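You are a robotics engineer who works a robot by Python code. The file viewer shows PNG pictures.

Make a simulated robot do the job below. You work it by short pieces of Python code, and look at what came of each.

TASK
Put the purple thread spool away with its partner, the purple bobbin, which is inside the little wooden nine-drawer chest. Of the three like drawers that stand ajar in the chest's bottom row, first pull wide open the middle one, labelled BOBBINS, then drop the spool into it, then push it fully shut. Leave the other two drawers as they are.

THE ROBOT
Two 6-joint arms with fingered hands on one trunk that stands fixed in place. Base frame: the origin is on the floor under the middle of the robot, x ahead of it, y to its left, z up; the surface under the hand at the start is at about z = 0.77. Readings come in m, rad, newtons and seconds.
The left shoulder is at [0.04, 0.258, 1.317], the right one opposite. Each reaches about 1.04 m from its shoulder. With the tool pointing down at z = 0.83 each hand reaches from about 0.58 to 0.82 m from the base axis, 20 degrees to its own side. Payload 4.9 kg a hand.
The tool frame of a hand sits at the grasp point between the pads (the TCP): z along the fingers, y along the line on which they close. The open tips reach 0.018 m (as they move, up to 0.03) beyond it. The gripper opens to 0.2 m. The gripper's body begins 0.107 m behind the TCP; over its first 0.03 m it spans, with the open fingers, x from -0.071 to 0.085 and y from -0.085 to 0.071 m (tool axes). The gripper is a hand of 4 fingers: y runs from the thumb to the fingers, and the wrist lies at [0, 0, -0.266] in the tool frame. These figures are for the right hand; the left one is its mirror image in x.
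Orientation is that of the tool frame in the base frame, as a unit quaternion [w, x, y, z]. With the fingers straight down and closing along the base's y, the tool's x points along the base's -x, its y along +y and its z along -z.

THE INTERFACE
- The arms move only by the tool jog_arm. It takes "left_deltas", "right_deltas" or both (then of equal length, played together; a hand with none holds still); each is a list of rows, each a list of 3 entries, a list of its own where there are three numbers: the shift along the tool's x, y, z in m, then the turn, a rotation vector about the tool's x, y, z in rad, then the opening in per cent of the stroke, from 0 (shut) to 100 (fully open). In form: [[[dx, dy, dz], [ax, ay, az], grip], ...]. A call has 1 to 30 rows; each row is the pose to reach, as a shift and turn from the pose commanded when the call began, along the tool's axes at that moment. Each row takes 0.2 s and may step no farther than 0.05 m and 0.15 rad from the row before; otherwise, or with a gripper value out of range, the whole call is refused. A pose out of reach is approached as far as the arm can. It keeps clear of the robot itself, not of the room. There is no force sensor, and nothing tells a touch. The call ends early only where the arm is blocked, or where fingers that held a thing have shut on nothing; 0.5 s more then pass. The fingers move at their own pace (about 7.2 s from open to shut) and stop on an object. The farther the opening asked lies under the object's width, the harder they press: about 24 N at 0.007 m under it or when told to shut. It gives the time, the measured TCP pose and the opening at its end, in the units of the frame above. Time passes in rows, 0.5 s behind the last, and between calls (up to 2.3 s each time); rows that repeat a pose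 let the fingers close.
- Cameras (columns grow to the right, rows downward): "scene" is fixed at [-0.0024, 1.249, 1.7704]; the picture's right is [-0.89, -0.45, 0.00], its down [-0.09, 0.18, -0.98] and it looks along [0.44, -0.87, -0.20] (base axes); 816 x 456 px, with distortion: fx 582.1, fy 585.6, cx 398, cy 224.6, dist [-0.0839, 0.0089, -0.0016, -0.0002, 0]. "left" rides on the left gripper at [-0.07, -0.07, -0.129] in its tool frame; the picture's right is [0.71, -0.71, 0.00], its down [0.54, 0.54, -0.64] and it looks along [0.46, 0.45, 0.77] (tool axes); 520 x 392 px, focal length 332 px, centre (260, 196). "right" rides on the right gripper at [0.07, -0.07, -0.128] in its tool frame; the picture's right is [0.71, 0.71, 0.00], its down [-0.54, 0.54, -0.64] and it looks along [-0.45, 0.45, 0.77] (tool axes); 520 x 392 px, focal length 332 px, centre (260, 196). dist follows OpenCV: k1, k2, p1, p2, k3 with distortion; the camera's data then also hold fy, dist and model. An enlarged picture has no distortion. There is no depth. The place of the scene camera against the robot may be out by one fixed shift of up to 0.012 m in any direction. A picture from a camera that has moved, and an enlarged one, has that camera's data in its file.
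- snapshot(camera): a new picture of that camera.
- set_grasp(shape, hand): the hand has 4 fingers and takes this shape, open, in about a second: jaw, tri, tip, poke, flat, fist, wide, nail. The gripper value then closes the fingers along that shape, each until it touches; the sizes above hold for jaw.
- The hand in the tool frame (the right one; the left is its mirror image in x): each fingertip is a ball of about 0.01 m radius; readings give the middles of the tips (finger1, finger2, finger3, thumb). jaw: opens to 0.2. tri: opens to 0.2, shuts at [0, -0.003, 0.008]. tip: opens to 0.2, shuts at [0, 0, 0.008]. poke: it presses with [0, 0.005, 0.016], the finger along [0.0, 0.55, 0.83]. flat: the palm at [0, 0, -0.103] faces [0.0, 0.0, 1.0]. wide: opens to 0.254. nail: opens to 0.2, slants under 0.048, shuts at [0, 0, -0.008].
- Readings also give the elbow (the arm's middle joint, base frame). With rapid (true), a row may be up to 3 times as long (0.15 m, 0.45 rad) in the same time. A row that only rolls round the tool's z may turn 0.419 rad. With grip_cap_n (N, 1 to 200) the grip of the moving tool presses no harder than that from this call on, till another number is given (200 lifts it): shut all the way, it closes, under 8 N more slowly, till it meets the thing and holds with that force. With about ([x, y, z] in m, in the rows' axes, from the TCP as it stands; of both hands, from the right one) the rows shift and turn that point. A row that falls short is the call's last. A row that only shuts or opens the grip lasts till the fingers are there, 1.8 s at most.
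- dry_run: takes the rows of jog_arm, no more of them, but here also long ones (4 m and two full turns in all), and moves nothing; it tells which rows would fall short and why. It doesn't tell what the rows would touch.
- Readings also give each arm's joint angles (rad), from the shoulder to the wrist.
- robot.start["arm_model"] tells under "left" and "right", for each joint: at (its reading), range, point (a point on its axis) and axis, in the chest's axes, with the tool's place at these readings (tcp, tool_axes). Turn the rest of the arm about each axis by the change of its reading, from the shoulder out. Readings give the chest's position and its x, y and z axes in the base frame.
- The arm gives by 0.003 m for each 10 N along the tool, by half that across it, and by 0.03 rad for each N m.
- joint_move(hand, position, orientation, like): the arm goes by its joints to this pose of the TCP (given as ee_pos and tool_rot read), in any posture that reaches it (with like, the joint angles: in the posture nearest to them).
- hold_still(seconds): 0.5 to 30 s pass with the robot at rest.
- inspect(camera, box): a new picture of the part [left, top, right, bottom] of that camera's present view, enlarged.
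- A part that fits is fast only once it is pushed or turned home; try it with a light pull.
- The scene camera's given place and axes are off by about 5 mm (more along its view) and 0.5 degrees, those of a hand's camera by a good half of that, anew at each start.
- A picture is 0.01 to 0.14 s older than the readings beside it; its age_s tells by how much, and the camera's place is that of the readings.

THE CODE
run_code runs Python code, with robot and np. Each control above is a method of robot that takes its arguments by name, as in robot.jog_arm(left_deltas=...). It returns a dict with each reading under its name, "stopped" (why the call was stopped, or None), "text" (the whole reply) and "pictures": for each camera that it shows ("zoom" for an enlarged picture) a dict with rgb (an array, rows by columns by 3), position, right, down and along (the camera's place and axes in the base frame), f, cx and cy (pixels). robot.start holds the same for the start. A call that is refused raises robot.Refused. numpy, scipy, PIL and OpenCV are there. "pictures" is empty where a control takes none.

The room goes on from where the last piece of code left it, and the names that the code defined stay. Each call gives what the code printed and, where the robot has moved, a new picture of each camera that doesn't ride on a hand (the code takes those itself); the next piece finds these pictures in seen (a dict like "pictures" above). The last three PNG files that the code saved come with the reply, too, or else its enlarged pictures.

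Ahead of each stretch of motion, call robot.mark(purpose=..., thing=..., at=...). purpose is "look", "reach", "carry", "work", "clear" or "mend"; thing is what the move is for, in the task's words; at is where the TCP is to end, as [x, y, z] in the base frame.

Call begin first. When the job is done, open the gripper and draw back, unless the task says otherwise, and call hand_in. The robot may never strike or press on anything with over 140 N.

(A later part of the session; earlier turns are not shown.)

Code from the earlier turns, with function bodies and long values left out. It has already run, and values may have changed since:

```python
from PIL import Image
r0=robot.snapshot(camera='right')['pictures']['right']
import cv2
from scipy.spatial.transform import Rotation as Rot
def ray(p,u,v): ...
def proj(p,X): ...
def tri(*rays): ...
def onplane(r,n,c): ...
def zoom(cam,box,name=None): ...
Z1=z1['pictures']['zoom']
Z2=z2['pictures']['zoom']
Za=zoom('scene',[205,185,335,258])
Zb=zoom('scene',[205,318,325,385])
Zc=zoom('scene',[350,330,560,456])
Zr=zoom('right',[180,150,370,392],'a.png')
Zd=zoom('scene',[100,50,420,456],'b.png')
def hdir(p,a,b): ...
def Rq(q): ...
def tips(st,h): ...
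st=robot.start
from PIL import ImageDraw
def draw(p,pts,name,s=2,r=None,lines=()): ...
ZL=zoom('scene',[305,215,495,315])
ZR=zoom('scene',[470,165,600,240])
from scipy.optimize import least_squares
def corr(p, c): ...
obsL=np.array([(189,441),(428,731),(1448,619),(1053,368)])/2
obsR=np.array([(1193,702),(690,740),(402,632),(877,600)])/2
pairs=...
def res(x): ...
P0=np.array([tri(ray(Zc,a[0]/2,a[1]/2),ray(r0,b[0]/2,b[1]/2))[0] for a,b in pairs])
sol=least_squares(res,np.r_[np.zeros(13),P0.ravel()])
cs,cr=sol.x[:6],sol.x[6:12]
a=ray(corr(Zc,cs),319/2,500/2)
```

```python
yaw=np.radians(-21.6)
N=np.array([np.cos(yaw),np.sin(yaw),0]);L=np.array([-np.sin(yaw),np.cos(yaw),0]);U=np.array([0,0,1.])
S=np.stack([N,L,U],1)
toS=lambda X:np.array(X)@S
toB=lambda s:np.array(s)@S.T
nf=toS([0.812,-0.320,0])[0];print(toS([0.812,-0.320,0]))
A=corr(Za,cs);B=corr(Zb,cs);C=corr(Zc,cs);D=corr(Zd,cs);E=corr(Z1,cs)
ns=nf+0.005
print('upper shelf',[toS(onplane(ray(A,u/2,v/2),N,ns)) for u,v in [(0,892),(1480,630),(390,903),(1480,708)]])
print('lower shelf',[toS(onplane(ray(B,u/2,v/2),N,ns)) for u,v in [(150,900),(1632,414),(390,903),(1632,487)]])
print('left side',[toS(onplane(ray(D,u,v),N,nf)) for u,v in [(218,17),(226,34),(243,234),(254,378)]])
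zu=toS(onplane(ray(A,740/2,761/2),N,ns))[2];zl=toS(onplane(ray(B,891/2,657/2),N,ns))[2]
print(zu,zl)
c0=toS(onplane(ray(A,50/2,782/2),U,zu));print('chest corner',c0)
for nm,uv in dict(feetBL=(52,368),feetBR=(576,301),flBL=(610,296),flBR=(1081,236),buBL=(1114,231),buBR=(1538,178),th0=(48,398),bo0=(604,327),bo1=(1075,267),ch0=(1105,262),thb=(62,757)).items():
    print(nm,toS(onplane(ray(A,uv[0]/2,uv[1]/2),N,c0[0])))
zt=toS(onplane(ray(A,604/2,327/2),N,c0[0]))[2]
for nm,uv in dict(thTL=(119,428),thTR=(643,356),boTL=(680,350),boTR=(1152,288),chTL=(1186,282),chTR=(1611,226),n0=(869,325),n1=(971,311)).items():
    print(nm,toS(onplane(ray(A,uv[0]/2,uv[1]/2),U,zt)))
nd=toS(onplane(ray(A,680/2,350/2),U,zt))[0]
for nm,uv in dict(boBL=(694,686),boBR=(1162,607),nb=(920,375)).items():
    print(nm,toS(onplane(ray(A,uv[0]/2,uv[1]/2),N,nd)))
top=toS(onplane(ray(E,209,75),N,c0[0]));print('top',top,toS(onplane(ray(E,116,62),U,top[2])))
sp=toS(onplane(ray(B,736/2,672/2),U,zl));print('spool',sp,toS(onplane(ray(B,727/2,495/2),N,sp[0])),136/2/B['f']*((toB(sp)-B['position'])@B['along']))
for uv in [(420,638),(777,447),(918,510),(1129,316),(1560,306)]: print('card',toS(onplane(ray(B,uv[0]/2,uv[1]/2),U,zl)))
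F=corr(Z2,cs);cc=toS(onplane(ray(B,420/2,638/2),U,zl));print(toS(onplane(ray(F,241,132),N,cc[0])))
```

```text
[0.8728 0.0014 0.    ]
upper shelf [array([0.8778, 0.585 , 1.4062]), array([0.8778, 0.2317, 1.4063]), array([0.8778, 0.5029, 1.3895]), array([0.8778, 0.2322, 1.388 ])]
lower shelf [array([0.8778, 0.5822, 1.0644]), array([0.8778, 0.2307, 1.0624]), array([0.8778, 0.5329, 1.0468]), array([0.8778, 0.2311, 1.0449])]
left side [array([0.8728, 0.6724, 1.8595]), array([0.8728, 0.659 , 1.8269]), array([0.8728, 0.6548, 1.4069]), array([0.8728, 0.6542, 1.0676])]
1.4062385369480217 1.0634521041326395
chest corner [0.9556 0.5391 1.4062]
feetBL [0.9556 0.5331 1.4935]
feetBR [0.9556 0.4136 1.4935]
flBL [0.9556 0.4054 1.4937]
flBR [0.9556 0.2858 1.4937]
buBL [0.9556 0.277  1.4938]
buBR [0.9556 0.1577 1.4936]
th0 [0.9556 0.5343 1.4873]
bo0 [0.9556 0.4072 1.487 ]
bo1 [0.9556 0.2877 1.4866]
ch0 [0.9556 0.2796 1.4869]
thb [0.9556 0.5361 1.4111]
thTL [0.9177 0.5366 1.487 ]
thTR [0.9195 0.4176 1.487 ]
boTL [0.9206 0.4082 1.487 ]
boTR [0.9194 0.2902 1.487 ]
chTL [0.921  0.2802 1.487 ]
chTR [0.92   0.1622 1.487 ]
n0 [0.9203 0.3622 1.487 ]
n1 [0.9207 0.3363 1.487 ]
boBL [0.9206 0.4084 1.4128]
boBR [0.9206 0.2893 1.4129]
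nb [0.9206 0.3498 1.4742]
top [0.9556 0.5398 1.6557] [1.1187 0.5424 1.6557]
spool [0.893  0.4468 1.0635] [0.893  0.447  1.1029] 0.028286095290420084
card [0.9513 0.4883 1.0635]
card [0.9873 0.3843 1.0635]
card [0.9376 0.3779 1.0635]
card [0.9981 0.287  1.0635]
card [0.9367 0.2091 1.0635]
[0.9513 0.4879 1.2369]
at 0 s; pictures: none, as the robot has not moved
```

```python
AM=robot.start['arm_model'];CH=np.array([0,0,1.317])
def fk(h,q,full=False):
    m=AM[h];R=np.eye(3);t=np.zeros(3);pts=[]
    for i in range(7):
        a=np.array(m['axis'][i]);p=np.array(m['point'][i]);pts.append(R@p+t+CH)
        if np.linalg.norm(a)<.5: continue
        Ri=Rot.from_rotvec(a/np.linalg.norm(a)*(q[i]-m['at'][i])).as_matrix()
        t=t+R@(p-Ri@p);R=R@Ri
    T=np.array(m['tool_axes']).T
    out=(R@np.array(m['tcp'])+t+CH,R@T)
    return out+(np.array(pts),) if full else out
idx=[0,1,3,4,5,6]
def ik(h,p,R,q0):
    rg=np.array(AM[h]['range'])[idx].copy(); rg[2,0]=0.17
    def f(x):
        q=np.zeros(7);q[idx]=x;pp,RR=fk(h,q)
        return np.r_[pp-p,0.3*Rot.from_matrix(RR@R.T).as_rotvec()]
    s=least_squares(f,np.clip(np.array(q0)[idx],rg[:,0]+1e-3,rg[:,1]-1e-3),bounds=(rg[:,0],rg[:,1]))
    q=np.zeros(7);q[idx]=s.x;return q,np.linalg.norm(s.fun)
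def ori(pitch,yw=0,roll=0):
    # roll 0: thumb on top (tool y down); degrees, in shelf frame
    R0=np.stack([-L,-U,N],1)
    return Rot.from_rotvec(U*np.radians(yw)).as_matrix()@Rot.from_rotvec(L*np.radians(pitch)).as_matrix()@R0@Rot.from_rotvec([0,0,np.radians(roll)]).as_matrix()
def allik(h,p,R,n=25):
    rg=np.array(AM[h]['range']);out=[];rs=np.random.RandomState(0);best=9
    for k in range(n):
        q,e=ik(h,p,R,rs.uniform(rg[:,0],rg[:,1]));best=min(best,e)
        if e<1e-3 and not any(np.abs(q-o).max()<0.1 for o in out): out.append(q)
    return np.array(out),best
print(toS(ori(0,0,90).T))
for nm,s,o in [('pre',(0.78,0.349,1.52),(14,3,0)),('hook',(0.933,0.349,1.475),(12,3,0)),('hook14',(0.933,0.349,1.475),(14,5,0)),('pulled',(0.855,0.349,1.475),(14,3,0)),('pulled25',(0.855,0.349,1.475),(28,3,0)),
   ('spool',(0.888,0.447,1.09),(20,5,90)),('prespool',(0.78,0.447,1.13),(20,5,90)),('mid',(0.74,0.4,1.33),(20,5,90)),('drop',(0.89,0.349,1.495),(20,5,90)),('push',(0.94,0.349,1.45),(5,0,0))]:
    print(nm,*allik('left',toB(s),ori(*o)))
```

```text
[[ 0. -0. -1.]
 [-0.  1. -0.]
 [ 1. -0.  0.]]
pre [[ 1.2931 -0.2841  0.      1.3457  0.4997 -1.5815 -2.7683]
 [ 1.2928 -0.2845  0.      1.3456  2.7049  1.5812 -0.5627]] 4.30854952389096e-12
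hook [[ 1.6196 -0.2636  0.      0.4559  0.3129 -0.8312 -2.9972]] 5.569737475265694e-09
hook14 [[ 1.6803 -0.2721  0.      0.3637  0.2562 -0.8299 -2.9307]] 9.137249502468472e-12
pulled [[ 1.3339 -0.284   0.      1.0708  0.3926 -1.2841 -2.8754]
 [ 1.3335 -0.2843  0.      1.0708  2.8182  1.2838 -0.4494]] 3.600064034898029e-11
pulled25 [[ 1.5674 -0.257   0.      0.7667  0.494  -1.4883 -2.7622]
 [ 1.5669 -0.2573  0.      0.7671  2.7721  1.4884 -0.4837]] 1.9698933626736803e-11
spool [[ 0.9419 -0.1485  0.      0.8436  0.4085 -0.6939  1.418 ]] 1.0210486726324714e-12
prespool [[ 0.6592 -0.1286  0.      1.4504  0.4952 -1.0841  1.5711]] 9.094868529581624e-15
mid [[ 0.8868 -0.2343  0.      1.6474  0.5248 -1.5971  1.8585]
 [ 0.8865 -0.2348  0.      1.6473  2.7173  1.5968 -2.2319]] 1.0309708782007096e-12
drop [[ 1.607  -0.27    0.      0.6409  0.3566 -1.2037  1.8905]
 [ 1.6065 -0.2703  0.      0.6413  2.8361  1.2037 -1.9128]] 7.637584516591889e-14
push [] 0.01161617396242097
at 0 s; pictures: none, as the robot has not moved
```

```python
for h,yws in (('left',(-10,-3,5,12,20,26)),('right',(10,16,22,28,35,42))):
  for yw in yws:
    for pt in (5,12):
        s,e=allik(h,toB((0.943,0.349,1.473))-ori(pt,yw,0)[:,2]*0.008,ori(pt,yw,0),n=14)
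        print(h,yw,pt,np.round(s[:,idx],2).tolist() if len(s) else round(e,4))
for yw in (-10,0,10,20,30):
  for pt in (15,30):
    for rl in (90,-90):
        s,e=allik('left',toB((0.888,0.447,1.09)),ori(pt,yw,rl),n=14)
        print('spool',yw,pt,rl,np.round(s[:,idx],2).tolist() if len(s) else round(e,4))
```

```text
left -10 5 [[1.58, -0.19, 0.43, -2.69, 0.74, -0.76], [1.58, -0.19, 0.43, 0.83, -0.74, 2.76]]
left -10 12 0.0055
left -3 5 0.003
left -3 12 0.0023
left 5 5 [[1.49, -0.29, 0.62, 0.19, -0.73, -2.98]]
left 5 12 [[1.64, -0.28, 0.42, 0.24, -0.81, -2.94]]
left 12 5 [[1.5, -0.33, 0.59, -0.09, -0.73, -2.73], [1.5, -0.33, 0.59, 2.67, 0.73, 0.03]]
left 12 12 [[1.66, -0.32, 0.37, -0.01, -0.8, -2.7], [1.66, -0.32, 0.37, 2.71, 0.8, 0.02]]
left 20 5 [[1.57, -0.38, 0.46, -0.41, -0.74, -2.41], [1.57, -0.38, 0.46, 2.35, 0.74, 0.34]]
left 20 12 0.0045
left 26 5 0.003
left 26 12 0.0139
right 10 5 0.003
right 10 12 0.0134
right 16 5 [[1.55, -0.36, 0.5, 2.18, 0.84, 0.42], [1.55, -0.36, 0.5, -0.52, -0.84, -2.29]]
right 16 12 0.0019
right 22 5 [[1.48, -0.33, 0.64, 2.41, 0.82, 0.2], [1.48, -0.33, 0.64, -0.31, -0.82, -2.52]]
right 22 12 [[1.62, -0.32, 0.46, 2.47, 0.91, 0.17], [1.62, -0.32, 0.46, -0.2, -0.91, -2.5]]
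right 28 5 [[1.44, -0.3, 0.71, -0.09, -0.8, -2.72], [1.44, -0.3, 0.71, 2.64, 0.8, 0.0]]
right 28 12 [[1.57, -0.29, 0.56, -0.0, -0.91, -2.69], [1.57, -0.29, 0.56, 2.66, 0.91, -0.03]]
right 35 5 [[1.43, -0.25, 0.74, 0.18, -0.8, -2.94]]
right 35 12 [[1.55, -0.24, 0.59, 0.23, -0.91, -2.89]]
right 42 5 0.0158
right 42 12 0.0135
spool -10 15 90 [[1.01, -0.05, 0.68, -2.43, 0.73, -2.73], [1.01, -0.05, 0.68, 1.09, -0.73, 0.79]]
spool -10 15 -90 [[1.01, -0.05, 0.68, -2.43, 0.73, 0.41], [1.01, -0.05, 0.68, 1.09, -0.73, -2.35]]
spool -10 30 90 [[1.17, -0.07, 0.53, -2.81, 0.94, -2.53], [1.17, -0.07, 0.53, 0.83, -0.94, 1.11]]
spool -10 30 -90 [[1.17, -0.07, 0.53, -2.81, 0.94, 0.61], [1.17, -0.07, 0.53, 0.83, -0.94, -2.03]]
spool 0 15 90 [[0.92, -0.11, 0.83, -2.77, 0.62, -2.34], [0.92, -0.11, 0.82, 0.69, -0.62, 1.12]]
spool 0 15 -90 [[0.92, -0.11, 0.83, -2.77, 0.62, 0.8], [0.92, -0.11, 0.82, 0.69, -0.62, -2.02]]
spool 0 30 90 [[1.08, -0.12, 0.7, 0.53, -0.91, 1.42]]
spool 0 30 -90 [[1.08, -0.12, 0.7, 0.53, -0.91, -1.73]]
spool 10 15 90 [[0.89, -0.18, 0.88, 0.2, -0.55, 1.53]]
spool 10 15 -90 [[0.89, -0.18, 0.88, 0.2, -0.55, -1.62]]
spool 10 30 90 [[1.05, -0.18, 0.75, 0.23, -0.89, 1.71]]
spool 10 30 -90 [[1.05, -0.18, 0.75, 0.23, -0.89, -1.43]]
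spool 20 15 90 [[0.9, -0.25, 0.85, -0.32, -0.54, 2.01], [0.9, -0.25, 0.85, 2.55, 0.54, -1.41]]
spool 20 15 -90 [[0.9, -0.25, 0.85, 2.55, 0.54, 1.74], [0.9, -0.25, 0.85, -0.32, -0.54, -1.13]]
spool 20 30 90 [[1.06, -0.24, 0.72, -0.08, -0.88, 2.02], [1.06, -0.24, 0.72, 2.6, 0.88, -1.58]]
spool 20 30 -90 [[1.06, -0.24, 0.72, 2.6, 0.88, 1.56], [1.06, -0.24, 0.72, -0.08, -0.88, -1.12]]
spool 30 15 90 [[0.95, -0.3, 0.73, -0.77, -0.63, 2.51], [0.95, -0.3, 0.73, 2.05, 0.63, -0.96]]
spool 30 15 -90 [[0.95, -0.3, 0.73, -0.77, -0.63, -0.63], [0.95, -0.3, 0.73, 2.05, 0.63, 2.18]]
spool 30 30 90 [[1.12, -0.29, 0.6, -0.37, -0.91, 2.37], [1.12, -0.29, 0.6, 2.3, 0.91, -1.25]]
spool 30 30 -90 [[1.12, -0.29, 0.6, 2.3, 0.91, 1.89], [1.12, -0.29, 0.6, -0.37, -0.91, -0.78]]
at 0 s; pictures: none, as the robot has not moved
```

```python
q0=np.array(st['left_joint angles'])
Rpre=ori(14,5,-6);ppre=toB((0.76,0.335,1.53))
qpre,e=ik('left',ppre,Rpre,[1.3,-0.28,0,1.3,0.5,-1.5,-2.7]);print(qpre,e)
pa=fk('left',q0)[0]
for t in np.linspace(0,1,15):
    p,R,J=fk('left',q0+(qpre-q0)*t,True);d=(ppre-pa)/np.linalg.norm(ppre-pa)
    print(round(t,2),toS(p),toS(R[:,2]),round(np.linalg.norm(np.cross(p-pa,d)),3),toS(J[5]))
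def quat(R):
    q=Rot.from_matrix(R).as_quat();return [float(q[3]),float(q[0]),float(q[1]),float(q[2])]
R0=Rq(st['left_tool_rot']);p0=np.array(st['left_ee_pos'])
print(robot.dry_run(left_deltas=[[(R0.T@(ppre-p0)).tolist(),Rot.from_matrix(R0.T@Rpre).as_rotvec().tolist(),100]])['text'])
```

```text
[ 1.2813 -0.3333  0.      1.4165  0.4455 -1.6556 -2.6119] 5.8046280085706174e-08
0.0 [0.1076 0.6519 1.5585] [-0.0008  0.0004 -1.    ] 0.0 [0.1079 0.6517 1.8243]
0.07 [0.1134 0.7137 1.5138] [ 0.1884 -0.0175 -0.9819] 0.074 [0.0634 0.7183 1.7748]
0.14 [0.1539 0.7609 1.4744] [ 0.4352 -0.0492 -0.899 ] 0.145 [0.0383 0.7739 1.7134]
0.21 [0.2177 0.7906 1.4553] [ 0.6903 -0.0987 -0.7168] 0.201 [0.0343 0.8168 1.6459]
0.29 [0.288  0.8068 1.4637] [ 0.8904 -0.146  -0.4312] 0.236 [0.0513 0.8455 1.5783]
0.36 [0.3494 0.8176 1.495 ] [ 0.9846 -0.1557 -0.08  ] 0.261 [0.0877 0.8589 1.5163]
0.43 [0.395  0.8307 1.5355] [ 0.9592 -0.0953  0.2661] 0.287 [0.14   0.856  1.4648]
0.5 [0.429  0.8487 1.5684] [0.847  0.0458 0.5296] 0.318 [0.2038 0.8364 1.4277]
0.57 [0.4633 0.8656 1.5817] [0.7136 0.2452 0.6563] 0.349 [0.2736 0.8003 1.4073]
0.64 [0.5103 0.8681 1.5734] [0.628  0.4506 0.6345] 0.371 [0.3434 0.7483 1.4048]
0.71 [0.5748 0.8403 1.5512] [0.6309 0.5972 0.4953] 0.374 [0.4071 0.6815 1.4196]
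0.79 [0.6497 0.7699 1.5278] [0.7167 0.6321 0.2945] 0.343 [0.4592 0.6019 1.4495]
0.86 [0.7179 0.6544 1.5145] [0.8394 0.5366 0.0866] 0.27 [0.4948 0.5118 1.4916]
0.93 [0.7594 0.5032 1.5161] [ 0.9375  0.3347 -0.0949] 0.152 [0.5102 0.4142 1.5414]
1.0 [0.76  0.335 1.53 ] [ 0.9666  0.0846 -0.2419] 0.0 [0.5031 0.3125 1.5944]
left hand would fall short: row 1 (row 1: joint 2 at its end (1 is at the shoulder); short by 0.668 m and 1.676 rad; another posture of the arm reaches the last pose)
left fingertips at the last pose, as now bent (base frame): [[0.866, 0.135, 1.518], [0.809, 0.026, 1.423], [0.809, -0.076, 1.54], [0.866, 0.033, 1.635]]
at 0 s; pictures: scene
```

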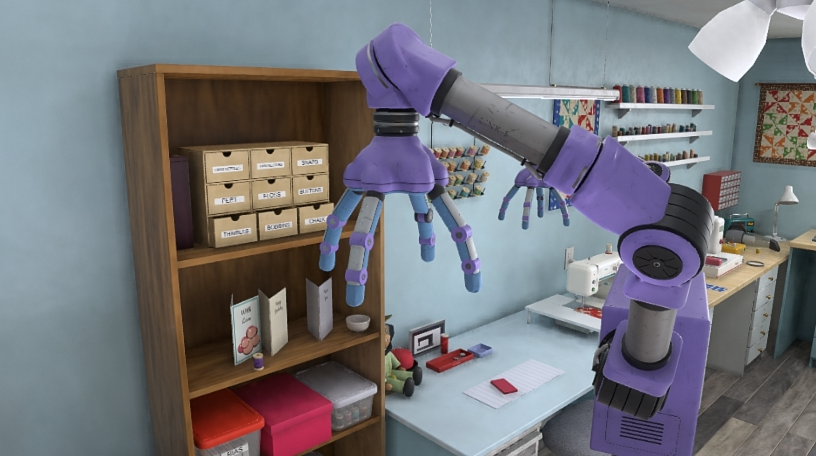

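```python
Rpre=ori(14,4,-8);ppre=toB((0.70,0.39,1.53))
qpre,e=ik('left',ppre,Rpre,[1.3,-0.28,0,1.3,0.5,-1.5,-2.7]);print(qpre,e)
robot.mark(purpose='reach',thing='BOBBINS drawer',at=toB((0.935,0.349,1.476)).tolist())
r=robot.set_grasp(shape='poke',hand='left');print(r['text'])
try:
    r=robot.joint_move(hand='left',position=ppre.tolist(),orientation=quat(Rpre),like=qpre.tolist());print(r['text'])
except robot.Refused as ex: print('refused',ex)
```

```text
[ 1.2301 -0.1919  0.      1.601   0.6877 -1.8395 -2.5194] 5.066399948346759e-10
clock: 1.6
left_ee_pos: [0.3396, 0.5669, 1.559]
left_tool_rot: [-0.001, 0.0, 1.0, 0.001]
left_gripper_width: 0.0002
left_shape: poke
left_fingertips: [[-0.0329, -0.0004, -0.0369], [0.0005, 0.0319, -0.0358], [0.0328, 0.0004, -0.0356], [-0.0004, 0.0032, 0.0058]]
left_joint angles: [0.209, 2.524, 0.0, 1.243, -1.918, 2.789, -3.011]
left_elbow: [0.0081, 0.4745, 1.6196]
right_ee_pos: [0.4316, -0.6619, 1.4056]
right_tool_rot: [0.0, 0.0, 1.0, 0.0]
right_gripper_width: 0.2001
right_shape: jaw
right_fingertips: [[0.1089, 0.0001, 0.0079], [-0.0006, 0.1087, 0.0076], [-0.109, -0.0001, 0.0078], [-0.0002, -0.1094, 0.0078]]
right_joint angles: [0.017, 2.281, 0.0, 1.243, -1.707, 2.26, 0.501]
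right_elbow: [0.0684, -0.5399, 1.5581]
chest position: [-0.0001, 0.0002, 1.317]
chest axes: [[1.0, 0.0, 0.0], [0.0, 1.0, 0.0], [0.0, 0.0, 1.0]]
refused it found no way there; nothing moved
at 2 s; pictures: scene
```

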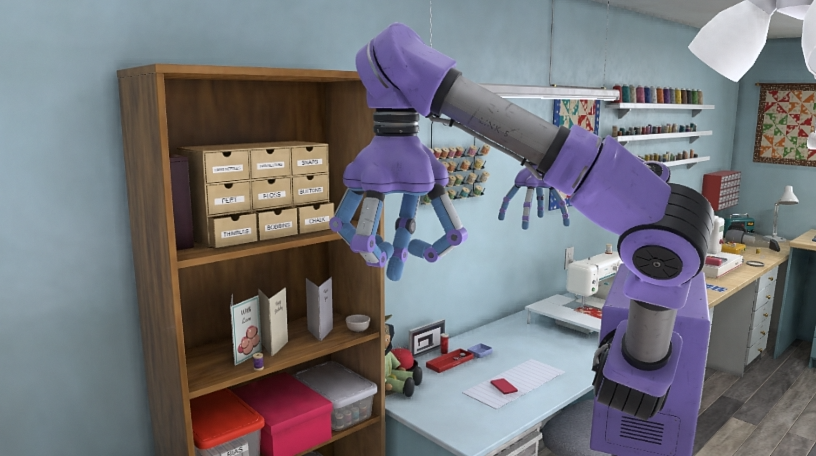

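```python
st1=r
Zp=zoom('scene',[320,180,480,290]);draw(corr(Zp,cs),tips(st1,'left'),'a.png',r=0.01)
l1=robot.snapshot(camera='left')['pictures']['left'];draw(l1,tips(st1,'left'),'b.png',r=0.01)
def rows_from(poses,p0,R0,grip):
    g=np.broadcast_to(grip,len(poses))
    return [[(R0.T@(p-p0)).tolist(),Rot.from_matrix(R0.T@R).as_rotvec().tolist(),float(gg)] for (p,R),gg in zip(poses,g)]
def steps(poses,p0,R0):
    P=[(p0,R0)]+list(poses)
    return np.array([(np.linalg.norm(b[0]-a[0]),Rot.from_matrix(a[1].T@b[1]).magnitude()) for a,b in zip(P,P[1:])])
poses=[fk('left',q0+(qpre-q0)*t) for t in np.linspace(0,1,31)[1:]]
print(steps(poses,p0,R0).T, steps(poses,p0,R0).sum(0))
print(Rot.from_matrix(R0.T@Rpre).magnitude())
```

```text
[[0.0352 0.0343 0.0338 0.0336 0.0336 0.0338 0.0339 0.0339 0.0336 0.0328
  0.0315 0.0296 0.027  0.024  0.0207 0.0177 0.016  0.0168 0.0204 0.0259
  0.0323 0.039  0.0457 0.0519 0.0574 0.062  0.0657 0.0682 0.0695 0.0697]
 [0.1447 0.1496 0.1547 0.1595 0.1639 0.1678 0.171  0.1736 0.1755 0.1767
  0.1773 0.1771 0.1763 0.175  0.173  0.1706 0.1677 0.1645 0.161  0.1574
  0.1536 0.15   0.1465 0.1433 0.1406 0.1384 0.1369 0.1362 0.1362 0.1371]] [1.1293 4.7556]
1.8511927325111912
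at 2 s; pictures: a.png, b.png
```

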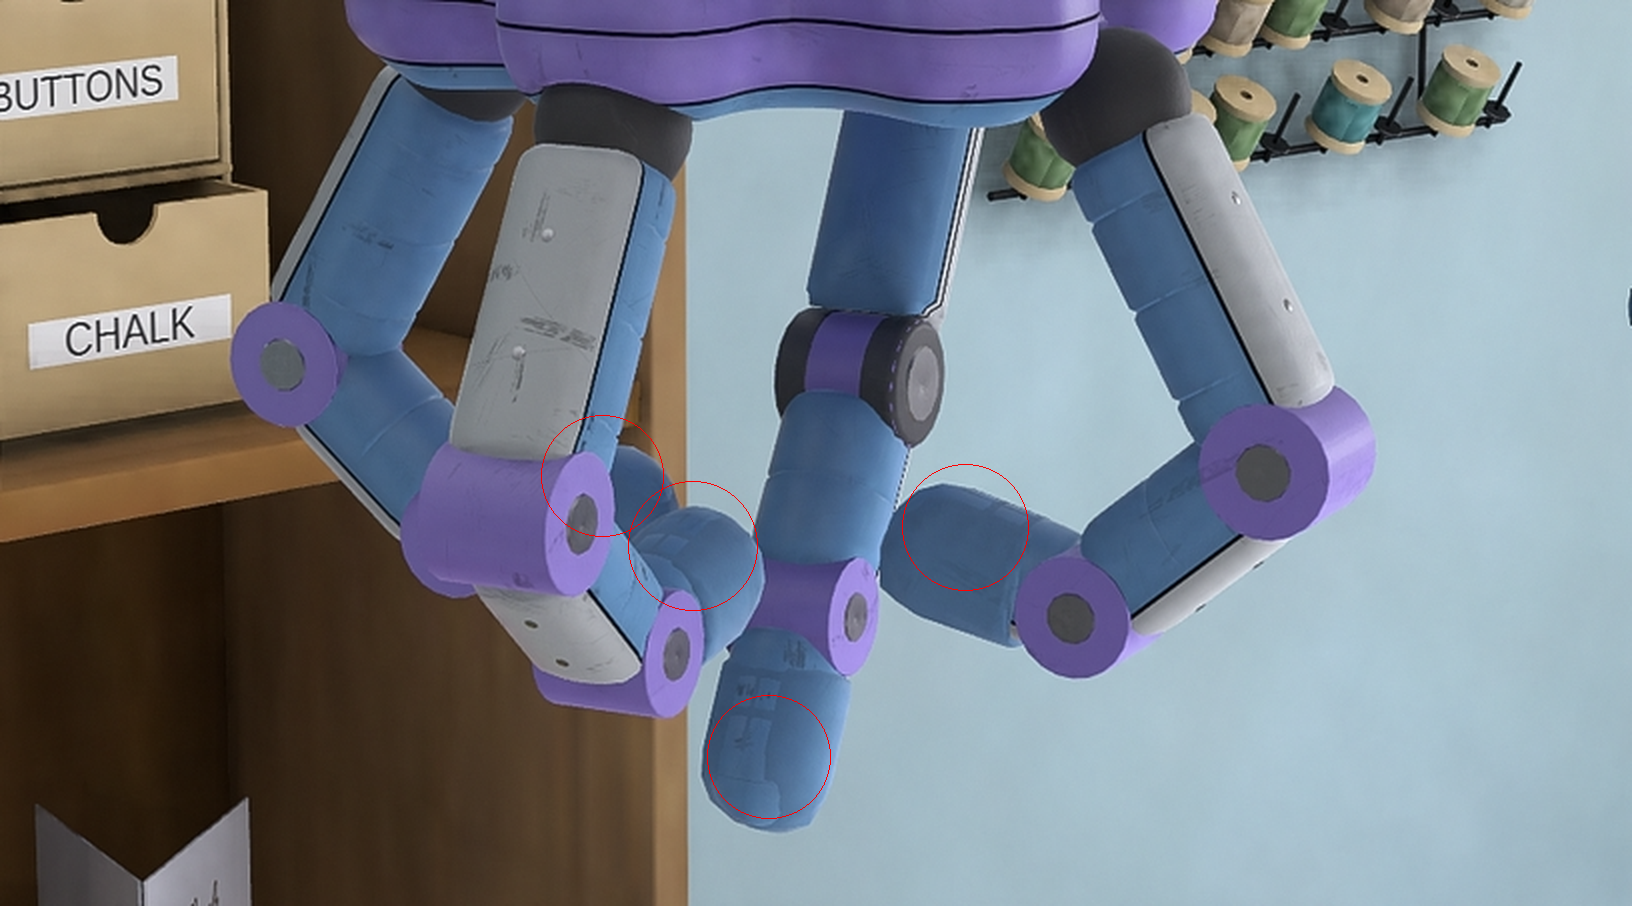

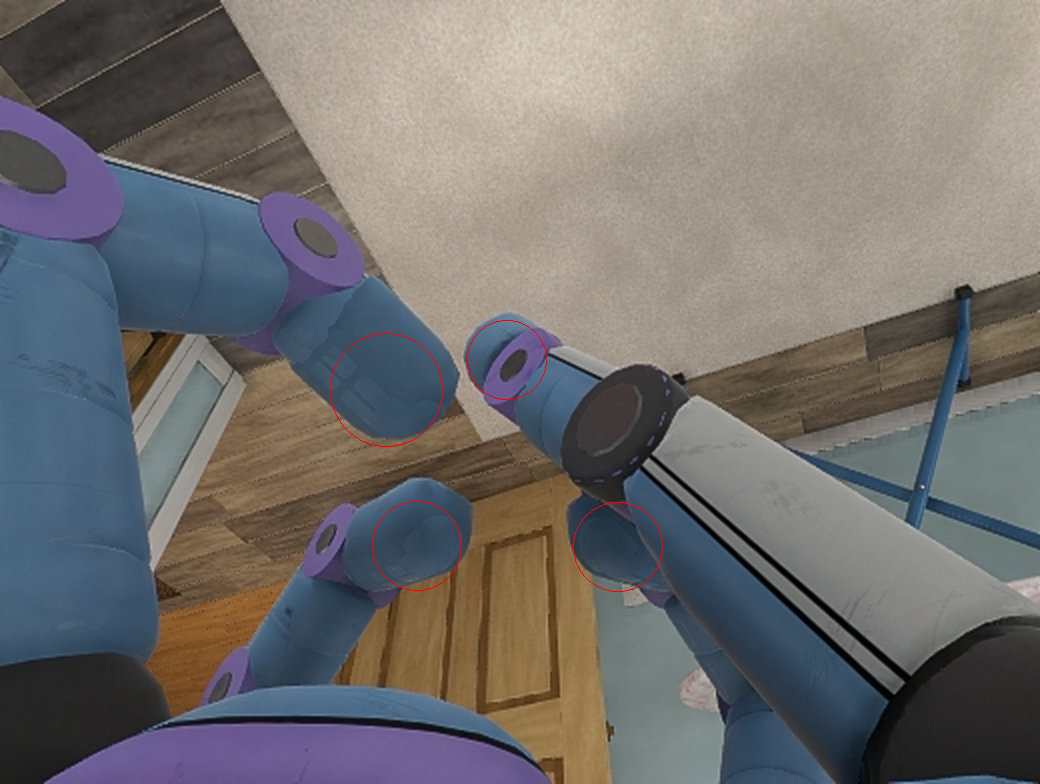

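```python
Pp=corr(Zp,cs);pt=np.array(st1['left_ee_pos']);Rt=Rq(st1['left_tool_rot'])
T=lambda X:Rt.T@(X-pt)
def hub(P,uv,ax,off):
    n=Rt[:,ax];return T(onplane(ray(P,uv[0]/2,uv[1]/2),n,n@pt+off))
print('f3 mid',hub(Pp,(1262,473),1,0.0125),'f3 dist',hub(Pp,(1069,618),1,0.011),'f3 base',hub(Pp,(1115,100),1,0.0),'tipend',hub(Pp,(885,530),1,0.0))
print('f1 mid',hub(Pp,(282,364),1,0.0125))
print('f2 mid',hub(Pp,(582,524),0,0.0125),'f2 dist',hub(Pp,(676,654),0,0.011))
print('th mid',hub(Pp,(922,381),0,0.0125),'th dist',hub(Pp,(855,616),0,0.011))
PL=corr(ZL,cs)
print('open f3',hub(PL,(1317,195),1,0.0125),hub(PL,(1400,464),1,0.011),hub(PL,(1452,690),1,0))
print('open f1',hub(PL,(237,81),1,0.0125),hub(PL,(175,307),1,0.011))
print('open f2',hub(PL,(555,252),0,0.0125),hub(PL,(504,549),0,0.011))
print('open th',hub(PL,(1078,33),0,0.0125),hub(PL,(1101,234),0,0.011))
Zq=zoom('scene',[365,222,475,284]);draw(corr(Zq,cs),tips(st1,'left'),'a.png',r=0.01)
print((pt-Pp['position'])@Pp['along']/Zq['f']/2)
```

```text
f3 mid [ 0.087   0.0125 -0.0525] f3 dist [ 0.0553  0.011  -0.0259] f3 base [ 0.0569 -0.     -0.1056] tipend [ 0.0186 -0.     -0.0335]
f1 mid [-0.0863  0.0125 -0.053 ]
f2 mid [ 0.0125  0.0898 -0.053 ] f2 dist [ 0.011   0.0578 -0.0259]
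th mid [ 0.0125 -0.0271 -0.0522] th dist [ 0.011  -0.0051 -0.0172]
open f3 [ 0.093   0.0125 -0.0564] [ 0.1063  0.011  -0.0174] [ 0.1117 -0.      0.0195]
open f1 [-0.0911  0.0125 -0.0563] [-0.1048  0.011  -0.0171]
open f2 [ 0.0125  0.0951 -0.0566] [ 0.011   0.1072 -0.0172]
open th [ 0.0125 -0.0893 -0.0561] [ 0.011  -0.1048 -0.0178]
9.197691451986488e-05
at 2 s; pictures: a.png
```

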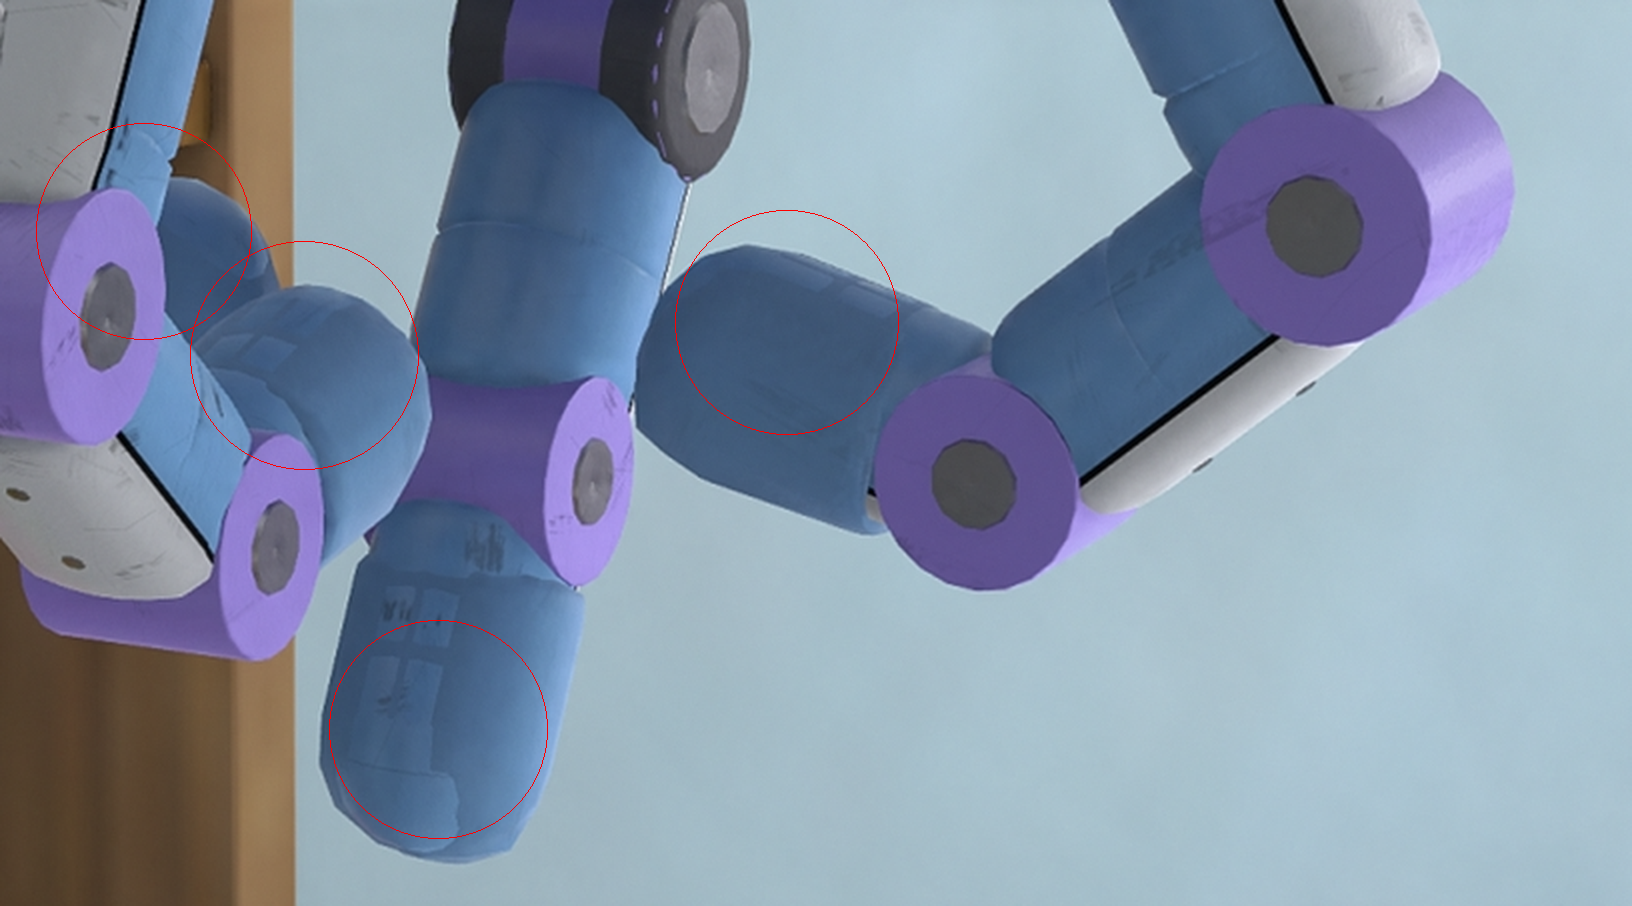

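```python
from scipy.optimize import minimize
def pathinfo(qa,qb,n=10):
    P=[fk('left',qa+(qb-qa)*t) for t in np.linspace(0,1,n+1)]
    X=np.array([p for p,_ in P]);s=steps(P[1:],*P[0]).sum(0)
    d=X[-1]-X[0];tt=np.clip((X-X[0])@d/(d@d),0,1);dev=np.linalg.norm(X-X[0]-tt[:,None]*d,axis=1).max()
    return s[0],s[1],dev,min(X[0,2],X[-1,2])-X[:,2].min(),X
Rpre=ori(13,8,-18);ppre=toB((0.78,0.365,1.51))
qpre,e=ik('left',ppre,Rpre,[1.3,-0.28,0,1.3,0.5,-1.5,-2.7]);print(qpre,e)
def cost(x):
    q=np.zeros(7);q[idx]=x
    a=pathinfo(q0,q);b=pathinfo(q,qpre,6)
    return a[0]+b[0]+0.12*(a[1]+b[1])+300*max(0,a[2]-0.16)**2+300*max(0,a[3]-0.025)**2+300*max(0,toS(a[4][-1])[0]-0.62)**2
bd=[(-1,2.9),(-0.3,1.0),(0.3,2.3),(-2.7,2.7),(-2.7,-0.6),(-2.9,2.9)]
s=minimize(cost,(q0+(qpre-q0)*0.78)[idx],bounds=bd,method='L-BFGS-B',options=dict(maxiter=60))
q1=np.zeros(7);q1[idx]=s.x;print(q1,s.fun)
a=pathinfo(q0,q1);b=pathinfo(q1,qpre);print(a[:4],b[:4])
for qa,qb in((q0,q1),(q1,qpre)):
  for t in np.linspace(0,1,9):
    p,R,J=fk('left',qa+(qb-qa)*t,True);print(toS(p),toS(R[:,2]),toS(J[5]),J[3])
```

```text
[ 1.256  -0.3042  0.      1.372   0.3762 -1.5387 -2.4347] 1.1010049631353634e-11
[ 0.5168  0.303   0.      1.9671  0.6287 -0.6    -2.8056] 1.5603815188846353
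(np.float64(0.7074376345435653), np.float64(3.8891562320898214), np.float64(0.13752904597947263), np.float64(0.025602425644943416)) (np.float64(0.309183068115029), np.float64(0.6481507128149897), np.float64(0.06425737876170286), np.float64(0.0))
[0.1076 0.6519 1.5585] [-0.0008  0.0004 -1.    ] [0.1079 0.6517 1.8243] [0.0089 0.4742 1.6215]
[0.1529 0.6968 1.4627] [ 0.2021 -0.1447 -0.9686] [0.0992 0.7352 1.7202] [0.0146 0.5493 1.5513]
[0.2448 0.6931 1.3951] [ 0.4933 -0.3362 -0.8023] [0.1137 0.7824 1.6084] [0.0306 0.6021 1.465 ]
[0.3447 0.657  1.3871] [ 0.741  -0.5133 -0.433 ] [0.1477 0.7934 1.5022] [0.0567 0.6286 1.3699]
[0.4184 0.6287 1.4289] [ 0.841  -0.5376  0.0612] [0.1949 0.7715 1.4127] [0.0913 0.6267 1.274 ]
[0.4625 0.6322 1.4741] [ 0.81   -0.3415  0.4767] [0.2472 0.7229 1.3474] [0.1315 0.5966 1.1851]
[0.5002 0.6484 1.4803] [ 0.7671 -0.0267  0.641 ] [0.2963 0.6555 1.31  ] [0.1735 0.5405 1.1102]
[0.5507 0.6292 1.4465] [0.8116 0.1923 0.5516] [0.3349 0.5781 1.2999] [0.2127 0.4629 1.0551]
[0.602  0.5402 1.4098] [0.919  0.154  0.3628] [0.3577 0.4993 1.3134] [0.2444 0.3695 1.0235]
[0.602  0.5402 1.4098] [0.919  0.154  0.3628] [0.3577 0.4993 1.3134] [0.2444 0.3695 1.0235]
[0.6328 0.5467 1.4147] [0.9356 0.1869 0.2995] [0.3841 0.497  1.3352] [0.2749 0.3422 1.0375]
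[0.6633 0.5445 1.4213] [0.9511 0.2058 0.2305] [0.4105 0.4899 1.3601] [0.3031 0.3144 1.0563]
[0.6925 0.5335 1.43  ] [0.9648 0.2111 0.1572] [0.4361 0.4775 1.3883] [0.3283 0.2862 1.0795]
[0.7195 0.5138 1.4414] [0.9755 0.2045 0.0811] [0.4602 0.4595 1.4199] [0.3498 0.2579 1.1064]
[0.7429 0.4861 1.4553] [0.9819 0.1892 0.0036] [0.4819 0.4358 1.4544] [0.367  0.2296 1.1365]
[0.7616 0.4511 1.4717] [ 0.9828  0.1693 -0.0741] [0.5003 0.4061 1.4914] [0.3795 0.2015 1.169 ]
[0.7742 0.4102 1.4901] [ 0.9772  0.1496 -0.1507] [0.5145 0.3705 1.5303] [0.3868 0.1737 1.2031]
[0.78  0.365 1.51 ] [ 0.9649  0.1356 -0.225 ] [0.5235 0.329  1.5699] [0.3887 0.1464 1.2378]
at 2 s; pictures: none, as the robot has not moved
```

```python
def show(r,h='left'):
    R=Rq(r[h+'_tool_rot']);z=toS(R[:,2])
    print('t',r.get('clock'),'stopped',r['stopped'],'S',toS(r[h+'_ee_pos']),'pitch %.1f yaw %.1f'%(-np.degrees(np.arcsin(z[2])),np.degrees(np.arctan2(z[1],z[0]))),'w',r[h+'_gripper_width'],r[h+'_shape'],'\n q',r[h+'_joint angles'],'\n tips',r[h+'_fingertips'],'\n tipsS',toS(tips(r,h)).round(4).tolist())
p1,R1=fk('left',q1)
robot.mark(purpose='reach',thing='BOBBINS drawer',at=toB((0.935,0.349,1.476)).tolist())
try:
    r=robot.joint_move(hand='left',position=p1.tolist(),orientation=quat(R1),like=q1.tolist());show(r)
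except robot.Refused as ex: print('refused',ex)
```

```text
refused it found no way there; nothing moved
at 2 s; pictures: scene
```

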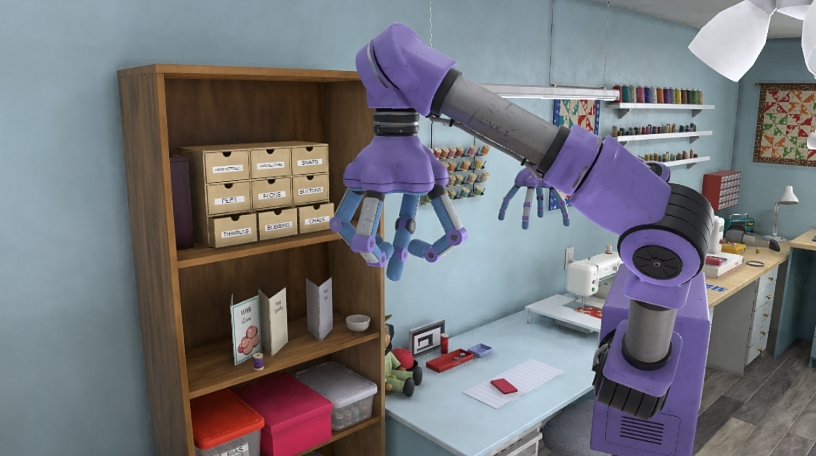

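```python
p0=np.array(st1['left_ee_pos']);R0=Rq(st1['left_tool_rot'])
qs=[q0+(q1-q0)*t for t in np.linspace(0,1,25)[1:]]+[q1+(qpre-q1)*t for t in np.linspace(0,1,7)[1:]]
poses=[fk('left',q) for q in qs]
d=robot.dry_run(left_deltas=rows_from(poses,p0,R0,100));print(d['text'],[k for k in d])
d=robot.dry_run(left_deltas=rows_from(poses[:5],p0,R0,100));print(d['text'])
```

```text
every row is in reach
left fingertips at the last pose, as now bent (base frame): [[0.83, 0.091, 1.51], [0.817, 0.052, 1.49], [0.821, 0.029, 1.53], [0.865, 0.05, 1.507]] ['stopped', 'text', 'every row is in reach', 'left fingertips at the last pose, as now bent (base frame)', 'pictures']
every row is in reach
left fingertips at the last pose, as now bent (base frame): [[0.469, 0.57, 1.459], [0.464, 0.611, 1.439], [0.42, 0.603, 1.429], [0.458, 0.573, 1.406]]
at 2 s; pictures: scene
```

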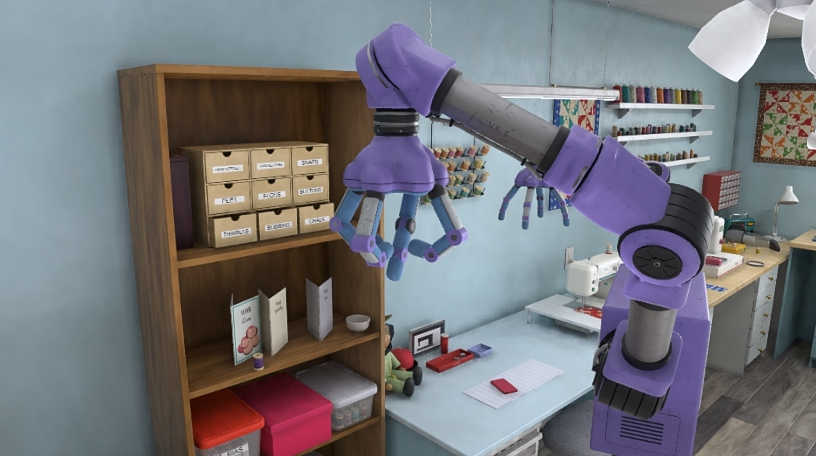

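```python
from math import comb
rg=np.array(AM['left']['range'])
def bez(C,t):
    n=len(C)-1;return sum(comb(n,k)*t**k*(1-t)**(n-k)*np.array(C[k]) for k in range(n+1))
def ctrl(x):
    C=np.zeros((len(x)//6,7));C[:,idx]=x.reshape(-1,6);return [q0]+list(C)+[qpre]
def rs(x):
    C=ctrl(x);Q=np.array([bez(C,t) for t in np.linspace(0,1,16)]);P=[fk('left',q) for q in Q]
    out=[np.diff([p for p,_ in P],axis=0).ravel()/0.04,np.ravel([Rot.from_matrix(a[1].T@b[1]).as_rotvec() for a,b in zip(P,P[1:])])/0.15,np.diff(Q,axis=0).ravel()/0.25]
    return np.concatenate(out)
x0=np.concatenate([(q0+(qpre-q0)*t)[idx] for t in(0.25,0.5,0.75)])
s=least_squares(rs,x0,bounds=(np.tile(rg[idx,0]+0.1,3),np.tile(rg[idx,1]-0.1,3)),max_nfev=30)
Cq=ctrl(s.x)
qs=[bez(Cq,t) for t in np.linspace(0,1,31)[1:]];poses=[fk('left',q) for q in qs]
stp=steps(poses,p0,R0);print(stp.max(0),stp.sum(0))
for q in qs[::2]:
    p,R,J=fk('left',q,True);print(q[idx].round(2),toS(p).round(2),toS(R[:,2]).round(2),J[3].round(2))
d=robot.dry_run(left_deltas=rows_from(poses,p0,R0,100));print(d['text'])
```

```text
[0.0463 0.151 ] [0.7952 3.495 ]
[ 0.2   2.49  1.19 -1.71  2.66 -2.87] [0.13 0.66 1.56] [ 0.13 -0.08 -0.99] [0.01 0.49 1.61]
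[ 0.17  2.4   1.16 -1.33  2.4  -2.64] [0.18 0.66 1.55] [ 0.34 -0.22 -0.91] [0.02 0.51 1.59]
[ 0.16  2.29  1.2  -1.    2.11 -2.46] [0.23 0.66 1.53] [ 0.52 -0.36 -0.78] [0.03 0.54 1.57]
[ 0.15  2.16  1.29 -0.7   1.8  -2.34] [0.29 0.66 1.51] [ 0.66 -0.48 -0.57] [0.04 0.57 1.53]
[ 0.15  2.01  1.41 -0.44  1.49 -2.27] [0.35 0.64 1.49] [ 0.77 -0.56 -0.31] [0.05 0.6  1.48]
[ 0.17  1.82  1.55 -0.22  1.16 -2.24] [0.4  0.63 1.48] [ 0.84 -0.54 -0.03] [0.06 0.62 1.41]
[ 0.2   1.61  1.69 -0.03  0.82 -2.25] [0.43 0.63 1.48] [ 0.87 -0.44  0.23] [0.07 0.63 1.34]
[ 0.25  1.37  1.82  0.14  0.49 -2.29] [0.46 0.62 1.47] [ 0.87 -0.27  0.42] [0.09 0.62 1.25]
[ 0.32  1.11  1.91  0.27  0.15 -2.34] [0.49 0.62 1.47] [ 0.86 -0.08  0.51] [0.12 0.59 1.17]
[ 0.42  0.85  1.98  0.38 -0.17 -2.41] [0.51 0.61 1.47] [0.85 0.09 0.52] [0.17 0.54 1.1 ]
[ 0.53  0.58  2.    0.45 -0.48 -2.47] [0.55 0.6  1.47] [0.87 0.21 0.46] [0.23 0.46 1.06]
[ 0.66  0.32  1.96  0.5  -0.78 -2.53] [0.59 0.57 1.47] [0.9  0.26 0.35] [0.28 0.37 1.06]
[ 0.81  0.08  1.87  0.51 -1.04 -2.55] [0.65 0.52 1.48] [0.95 0.23 0.22] [0.33 0.29 1.08]
[ 0.98 -0.12  1.72  0.49 -1.27 -2.55] [0.71 0.45 1.5 ] [0.98 0.16 0.06] [0.37 0.21 1.14]
[ 1.16 -0.26  1.5   0.42 -1.46 -2.49] [0.76 0.39 1.51] [ 0.98  0.12 -0.13] [0.38 0.16 1.2 ]
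left hand would fall short: row 16, 17, 18, 19, 20, 21, 22, 23, 24, 25, 26, 27, 28, 29, 30 (row 16: joint 6 at its end (1 is at the shoulder); short by 0.012 m and 0.105 rad; another posture of the arm reaches the last pose)
left fingertips at the last pose, as now bent (base frame): [[0.83, 0.091, 1.51], [0.817, 0.052, 1.49], [0.821, 0.029, 1.53], [0.865, 0.05, 1.507]]
at 2 s; pictures: scene
```

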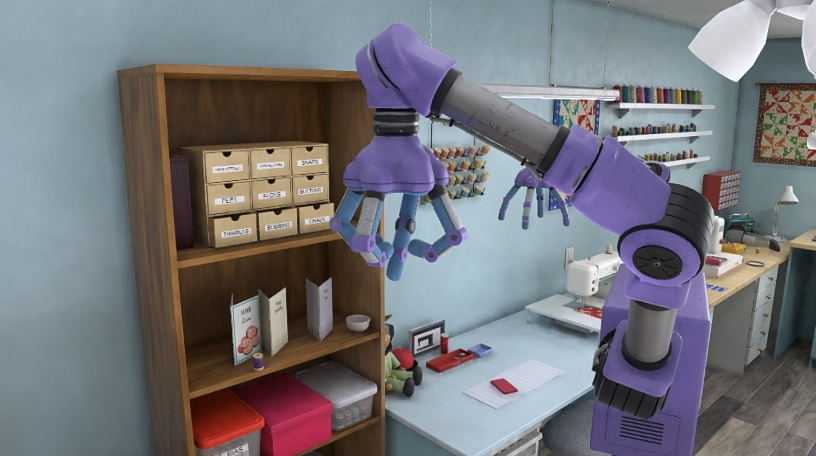

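```python
def jac(q,h='left'):
    m=AM[h];R=np.eye(3);t=np.zeros(3);ax=[];pt_=[]
    for i in idx:
        a=np.array(m['axis'][i]);a=a/np.linalg.norm(a);p=np.array(m['point'][i]);ax.append(R@a);pt_.append(R@p+t)
        Ri=cv2.Rodrigues(a*(q[i]-m['at'][i]))[0];t=t+R@(p-Ri@p);R=R@Ri
    P=R@np.array(m['tcp'])+t;ax=np.array(ax)
    return P+CH,R@np.array(m['tool_axes']).T,np.vstack([np.cross(ax,P-np.array(pt_)).T,0.3*ax.T])
def rs2(x):
    C=ctrl(x);Q=np.array([bez(C,t) for t in np.linspace(0,1,21)]);P=[jac(q) for q in Q];dQ=np.gradient(Q,axis=0)[:,idx]
    lam=0.025**2
    nul=[lam*np.linalg.solve(p[2].T@p[2]+lam*np.eye(6),dq) for p,dq in zip(P,dQ)]
    out=[np.diff([p[0] for p in P],axis=0).ravel()/0.04,np.ravel([cv2.Rodrigues(a[1].T@b[1])[0] for a,b in zip(P,P[1:])])/0.13,np.diff(Q,axis=0).ravel()/0.3,np.ravel(nul)/0.04]
    return np.concatenate(out)
s=least_squares(rs2,x0,bounds=(np.tile(rg[idx,0]+0.1,3),np.tile(rg[idx,1]-0.1,3)),max_nfev=40,diff_step=1e-4)
Cq=ctrl(s.x)
def resample(C,n):
    ts=np.linspace(0,1,201);Q=np.array([bez(C,t) for t in ts]);P=[fk('left',q) for q in Q];sp_=steps(P[1:],*P[0])
    c=np.r_[0,np.cumsum(((sp_[:,0]/0.05)**6+(sp_[:,1]/0.15)**6)**(1/6))]
    return [bez(C,t) for t in np.interp(np.linspace(0,c[-1],n+1)[1:],c,ts)]
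qs=resample(Cq,30);poses=[fk('left',q) for q in qs]
stp=steps(poses,p0,R0);print(stp.max(0),stp.sum(0))
for q in qs[1::2]:
    p,R,J=fk('left',q,True);print(q[idx].round(2),toS(p).round(2),toS(R[:,2]).round(2),J[3].round(2))
for dy in (0,0.002,-0.002,-0.004):
    d=robot.dry_run(left_deltas=rows_from([(p+[0,dy,0],R) for p,R in poses],p0,R0,100));print(dy,d['text'].split('\n')[0])
```

```text
[0.0423 0.1299] [0.8496 3.569 ]
[ 0.16  2.41  1.13 -1.62  2.58 -2.85] [0.14 0.68 1.54] [ 0.21 -0.14 -0.97] [0.03 0.51 1.6 ]
[ 0.12  2.31  1.1  -1.3   2.35 -2.73] [0.19 0.7  1.52] [ 0.39 -0.28 -0.88] [0.04 0.53 1.57]
[ 0.09  2.21  1.14 -1.    2.11 -2.63] [0.24 0.7  1.49] [ 0.53 -0.41 -0.74] [0.05 0.56 1.54]
[ 0.07  2.1   1.22 -0.72  1.86 -2.57] [0.29 0.69 1.47] [ 0.65 -0.52 -0.55] [0.06 0.58 1.51]
[ 0.07  1.98  1.32 -0.47  1.61 -2.53] [0.34 0.67 1.46] [ 0.75 -0.59 -0.32] [0.06 0.6  1.47]
[ 0.07  1.84  1.44 -0.26  1.34 -2.51] [0.38 0.66 1.45] [ 0.81 -0.58 -0.07] [0.07 0.62 1.42]
[ 0.1   1.67  1.56 -0.07  1.06 -2.5 ] [0.41 0.66 1.44] [ 0.85 -0.5   0.16] [0.07 0.63 1.36]
[ 0.14  1.46  1.69  0.1   0.75 -2.51] [0.45 0.65 1.43] [ 0.87 -0.35  0.35] [0.08 0.63 1.28]
[ 0.21  1.19  1.82  0.23  0.4  -2.53] [0.48 0.64 1.42] [ 0.87 -0.15  0.47] [0.1  0.61 1.19]
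[ 0.33  0.85  1.92  0.33 -0.02 -2.56] [0.52 0.63 1.42] [0.86 0.07 0.5 ] [0.15 0.54 1.1 ]
[ 0.51  0.45  1.96  0.36 -0.49 -2.6 ] [0.57 0.6  1.43] [0.86 0.26 0.43] [0.23 0.42 1.04]
[ 0.7   0.12  1.9   0.35 -0.87 -2.6 ] [0.63 0.55 1.45] [0.91 0.32 0.28] [0.3  0.3  1.06]
[ 0.87 -0.09  1.79  0.34 -1.13 -2.58] [0.69 0.49 1.47] [0.95 0.28 0.13] [0.35 0.22 1.1 ]
[ 1.04 -0.23  1.63  0.34 -1.34 -2.54] [0.74 0.43 1.49] [ 0.98  0.21 -0.02] [0.37 0.17 1.16]
[ 1.26 -0.3   1.37  0.38 -1.54 -2.43] [0.78 0.37 1.51] [ 0.96  0.14 -0.22] [0.39 0.15 1.24]
0 left hand would fall short: row 17, 18, 19, 20, 21, 22, 23, 24, 25, 26, 27, 28, 29, 30 (row 17: joint 6 at its end (1 is at the shoulder); short by 0.01 m and 0.07 rad; another posture of the arm reaches the last pose)
0.002 left hand would fall short: row 17, 18, 19, 20, 21, 22, 23, 24, 25, 26, 27, 28, 29, 30 (row 17: joint 6 at its end (1 is at the shoulder); short by 0.009 m and 0.052 rad; another posture of the arm reaches the last pose)
-0.002 left hand would fall short: row 17, 18, 19, 20, 21, 22, 23, 24, 25, 26, 27, 28, 29, 30 (row 17: joint 6 at its end (1 is at the shoulder); short by 0.01 m and 0.07 rad; another posture of the arm reaches the last pose)
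-0.004 left hand would fall short: row 17, 18, 19, 20, 21, 22, 23, 24, 25, 26, 27, 28, 29, 30 (row 17: joint 6 at its end (1 is at the shoulder); short by 0.01 m and 0.07 rad; another posture of the arm reaches the last pose)
at 2 s; pictures: scene
```

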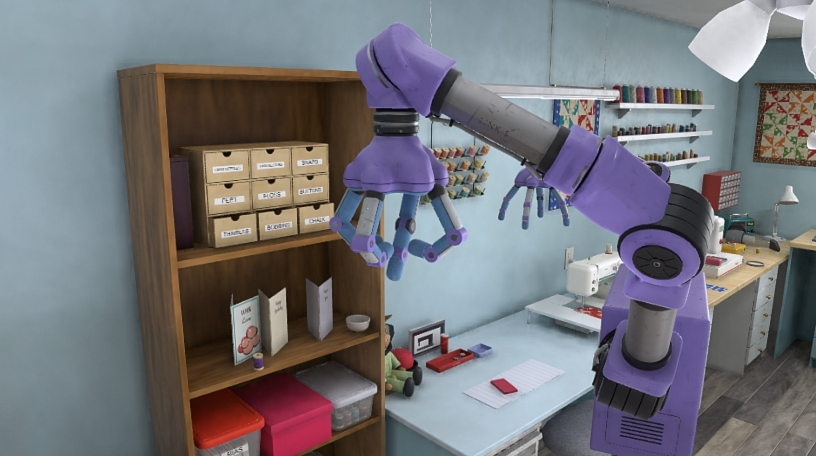

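```python
def resample_f(fn,n):
    ts=np.linspace(0,1,161);P=[jac(fn(t))[:2] for t in ts];sp_=steps(P[1:],*P[0])
    c=np.r_[0,np.cumsum(((sp_[:,0]/0.05)**8+(sp_[:,1]/0.15)**8)**(1/8))]
    return [fn(t) for t in np.interp(np.linspace(0,c[-1],n+1)[1:],c,ts)]
for n in (27,28,29,30):
    qs_=resample_f(lambda t:q0+(q1-q0)*t,n);ps=[fk('left',q) for q in qs_]
    for dy in (0,0.002,-0.002):
        d=robot.dry_run(left_deltas=rows_from([(p+[0,dy,0],R) for p,R in ps],p0,R0,100));print(n,steps(ps,p0,R0).max(0),dy,d['text'].split('\n')[0][-150:])
for k in range(16,30): print(k+1,np.round(pathinfo(q0,qs[k])[:4],3))
```

```text
27 [0.0408 0.1453] 0 every row is in reach
27 [0.0408 0.1453] 0.002 every row is in reach
27 [0.0408 0.1453] -0.002 every row is in reach
28 [0.0394 0.1401] 0 every row is in reach
28 [0.0394 0.1401] 0.002 every row is in reach
28 [0.0394 0.1401] -0.002 every row is in reach
29 [0.0381 0.1353] 0 every row is in reach
29 [0.0381 0.1353] 0.002 every row is in reach
29 [0.0381 0.1353] -0.002 every row is in reach
30 [0.0369 0.1308] 0 every row is in reach
30 [0.0369 0.1308] 0.002 every row is in reach
30 [0.0369 0.1308] -0.002 every row is in reach
17 [0.466 2.583 0.094 0.034]
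18 [0.494 2.78  0.099 0.035]
19 [0.524 2.987 0.108 0.037]
20 [0.558 3.204 0.118 0.043]
21 [0.599 3.429 0.13  0.049]
22 [0.649 3.65  0.142 0.052]
23 [0.704 3.842 0.154 0.059]
24 [0.762 3.996 0.167 0.065]
25 [0.821 4.119 0.179 0.069]
26 [0.882 4.221 0.192 0.072]
27 [0.946 4.307 0.229 0.073]
28 [1.015 4.386 0.271 0.071]
29 [1.092 4.463 0.316 0.065]
30 [1.182 4.551 0.367 0.054]
at 2 s; pictures: scene
```

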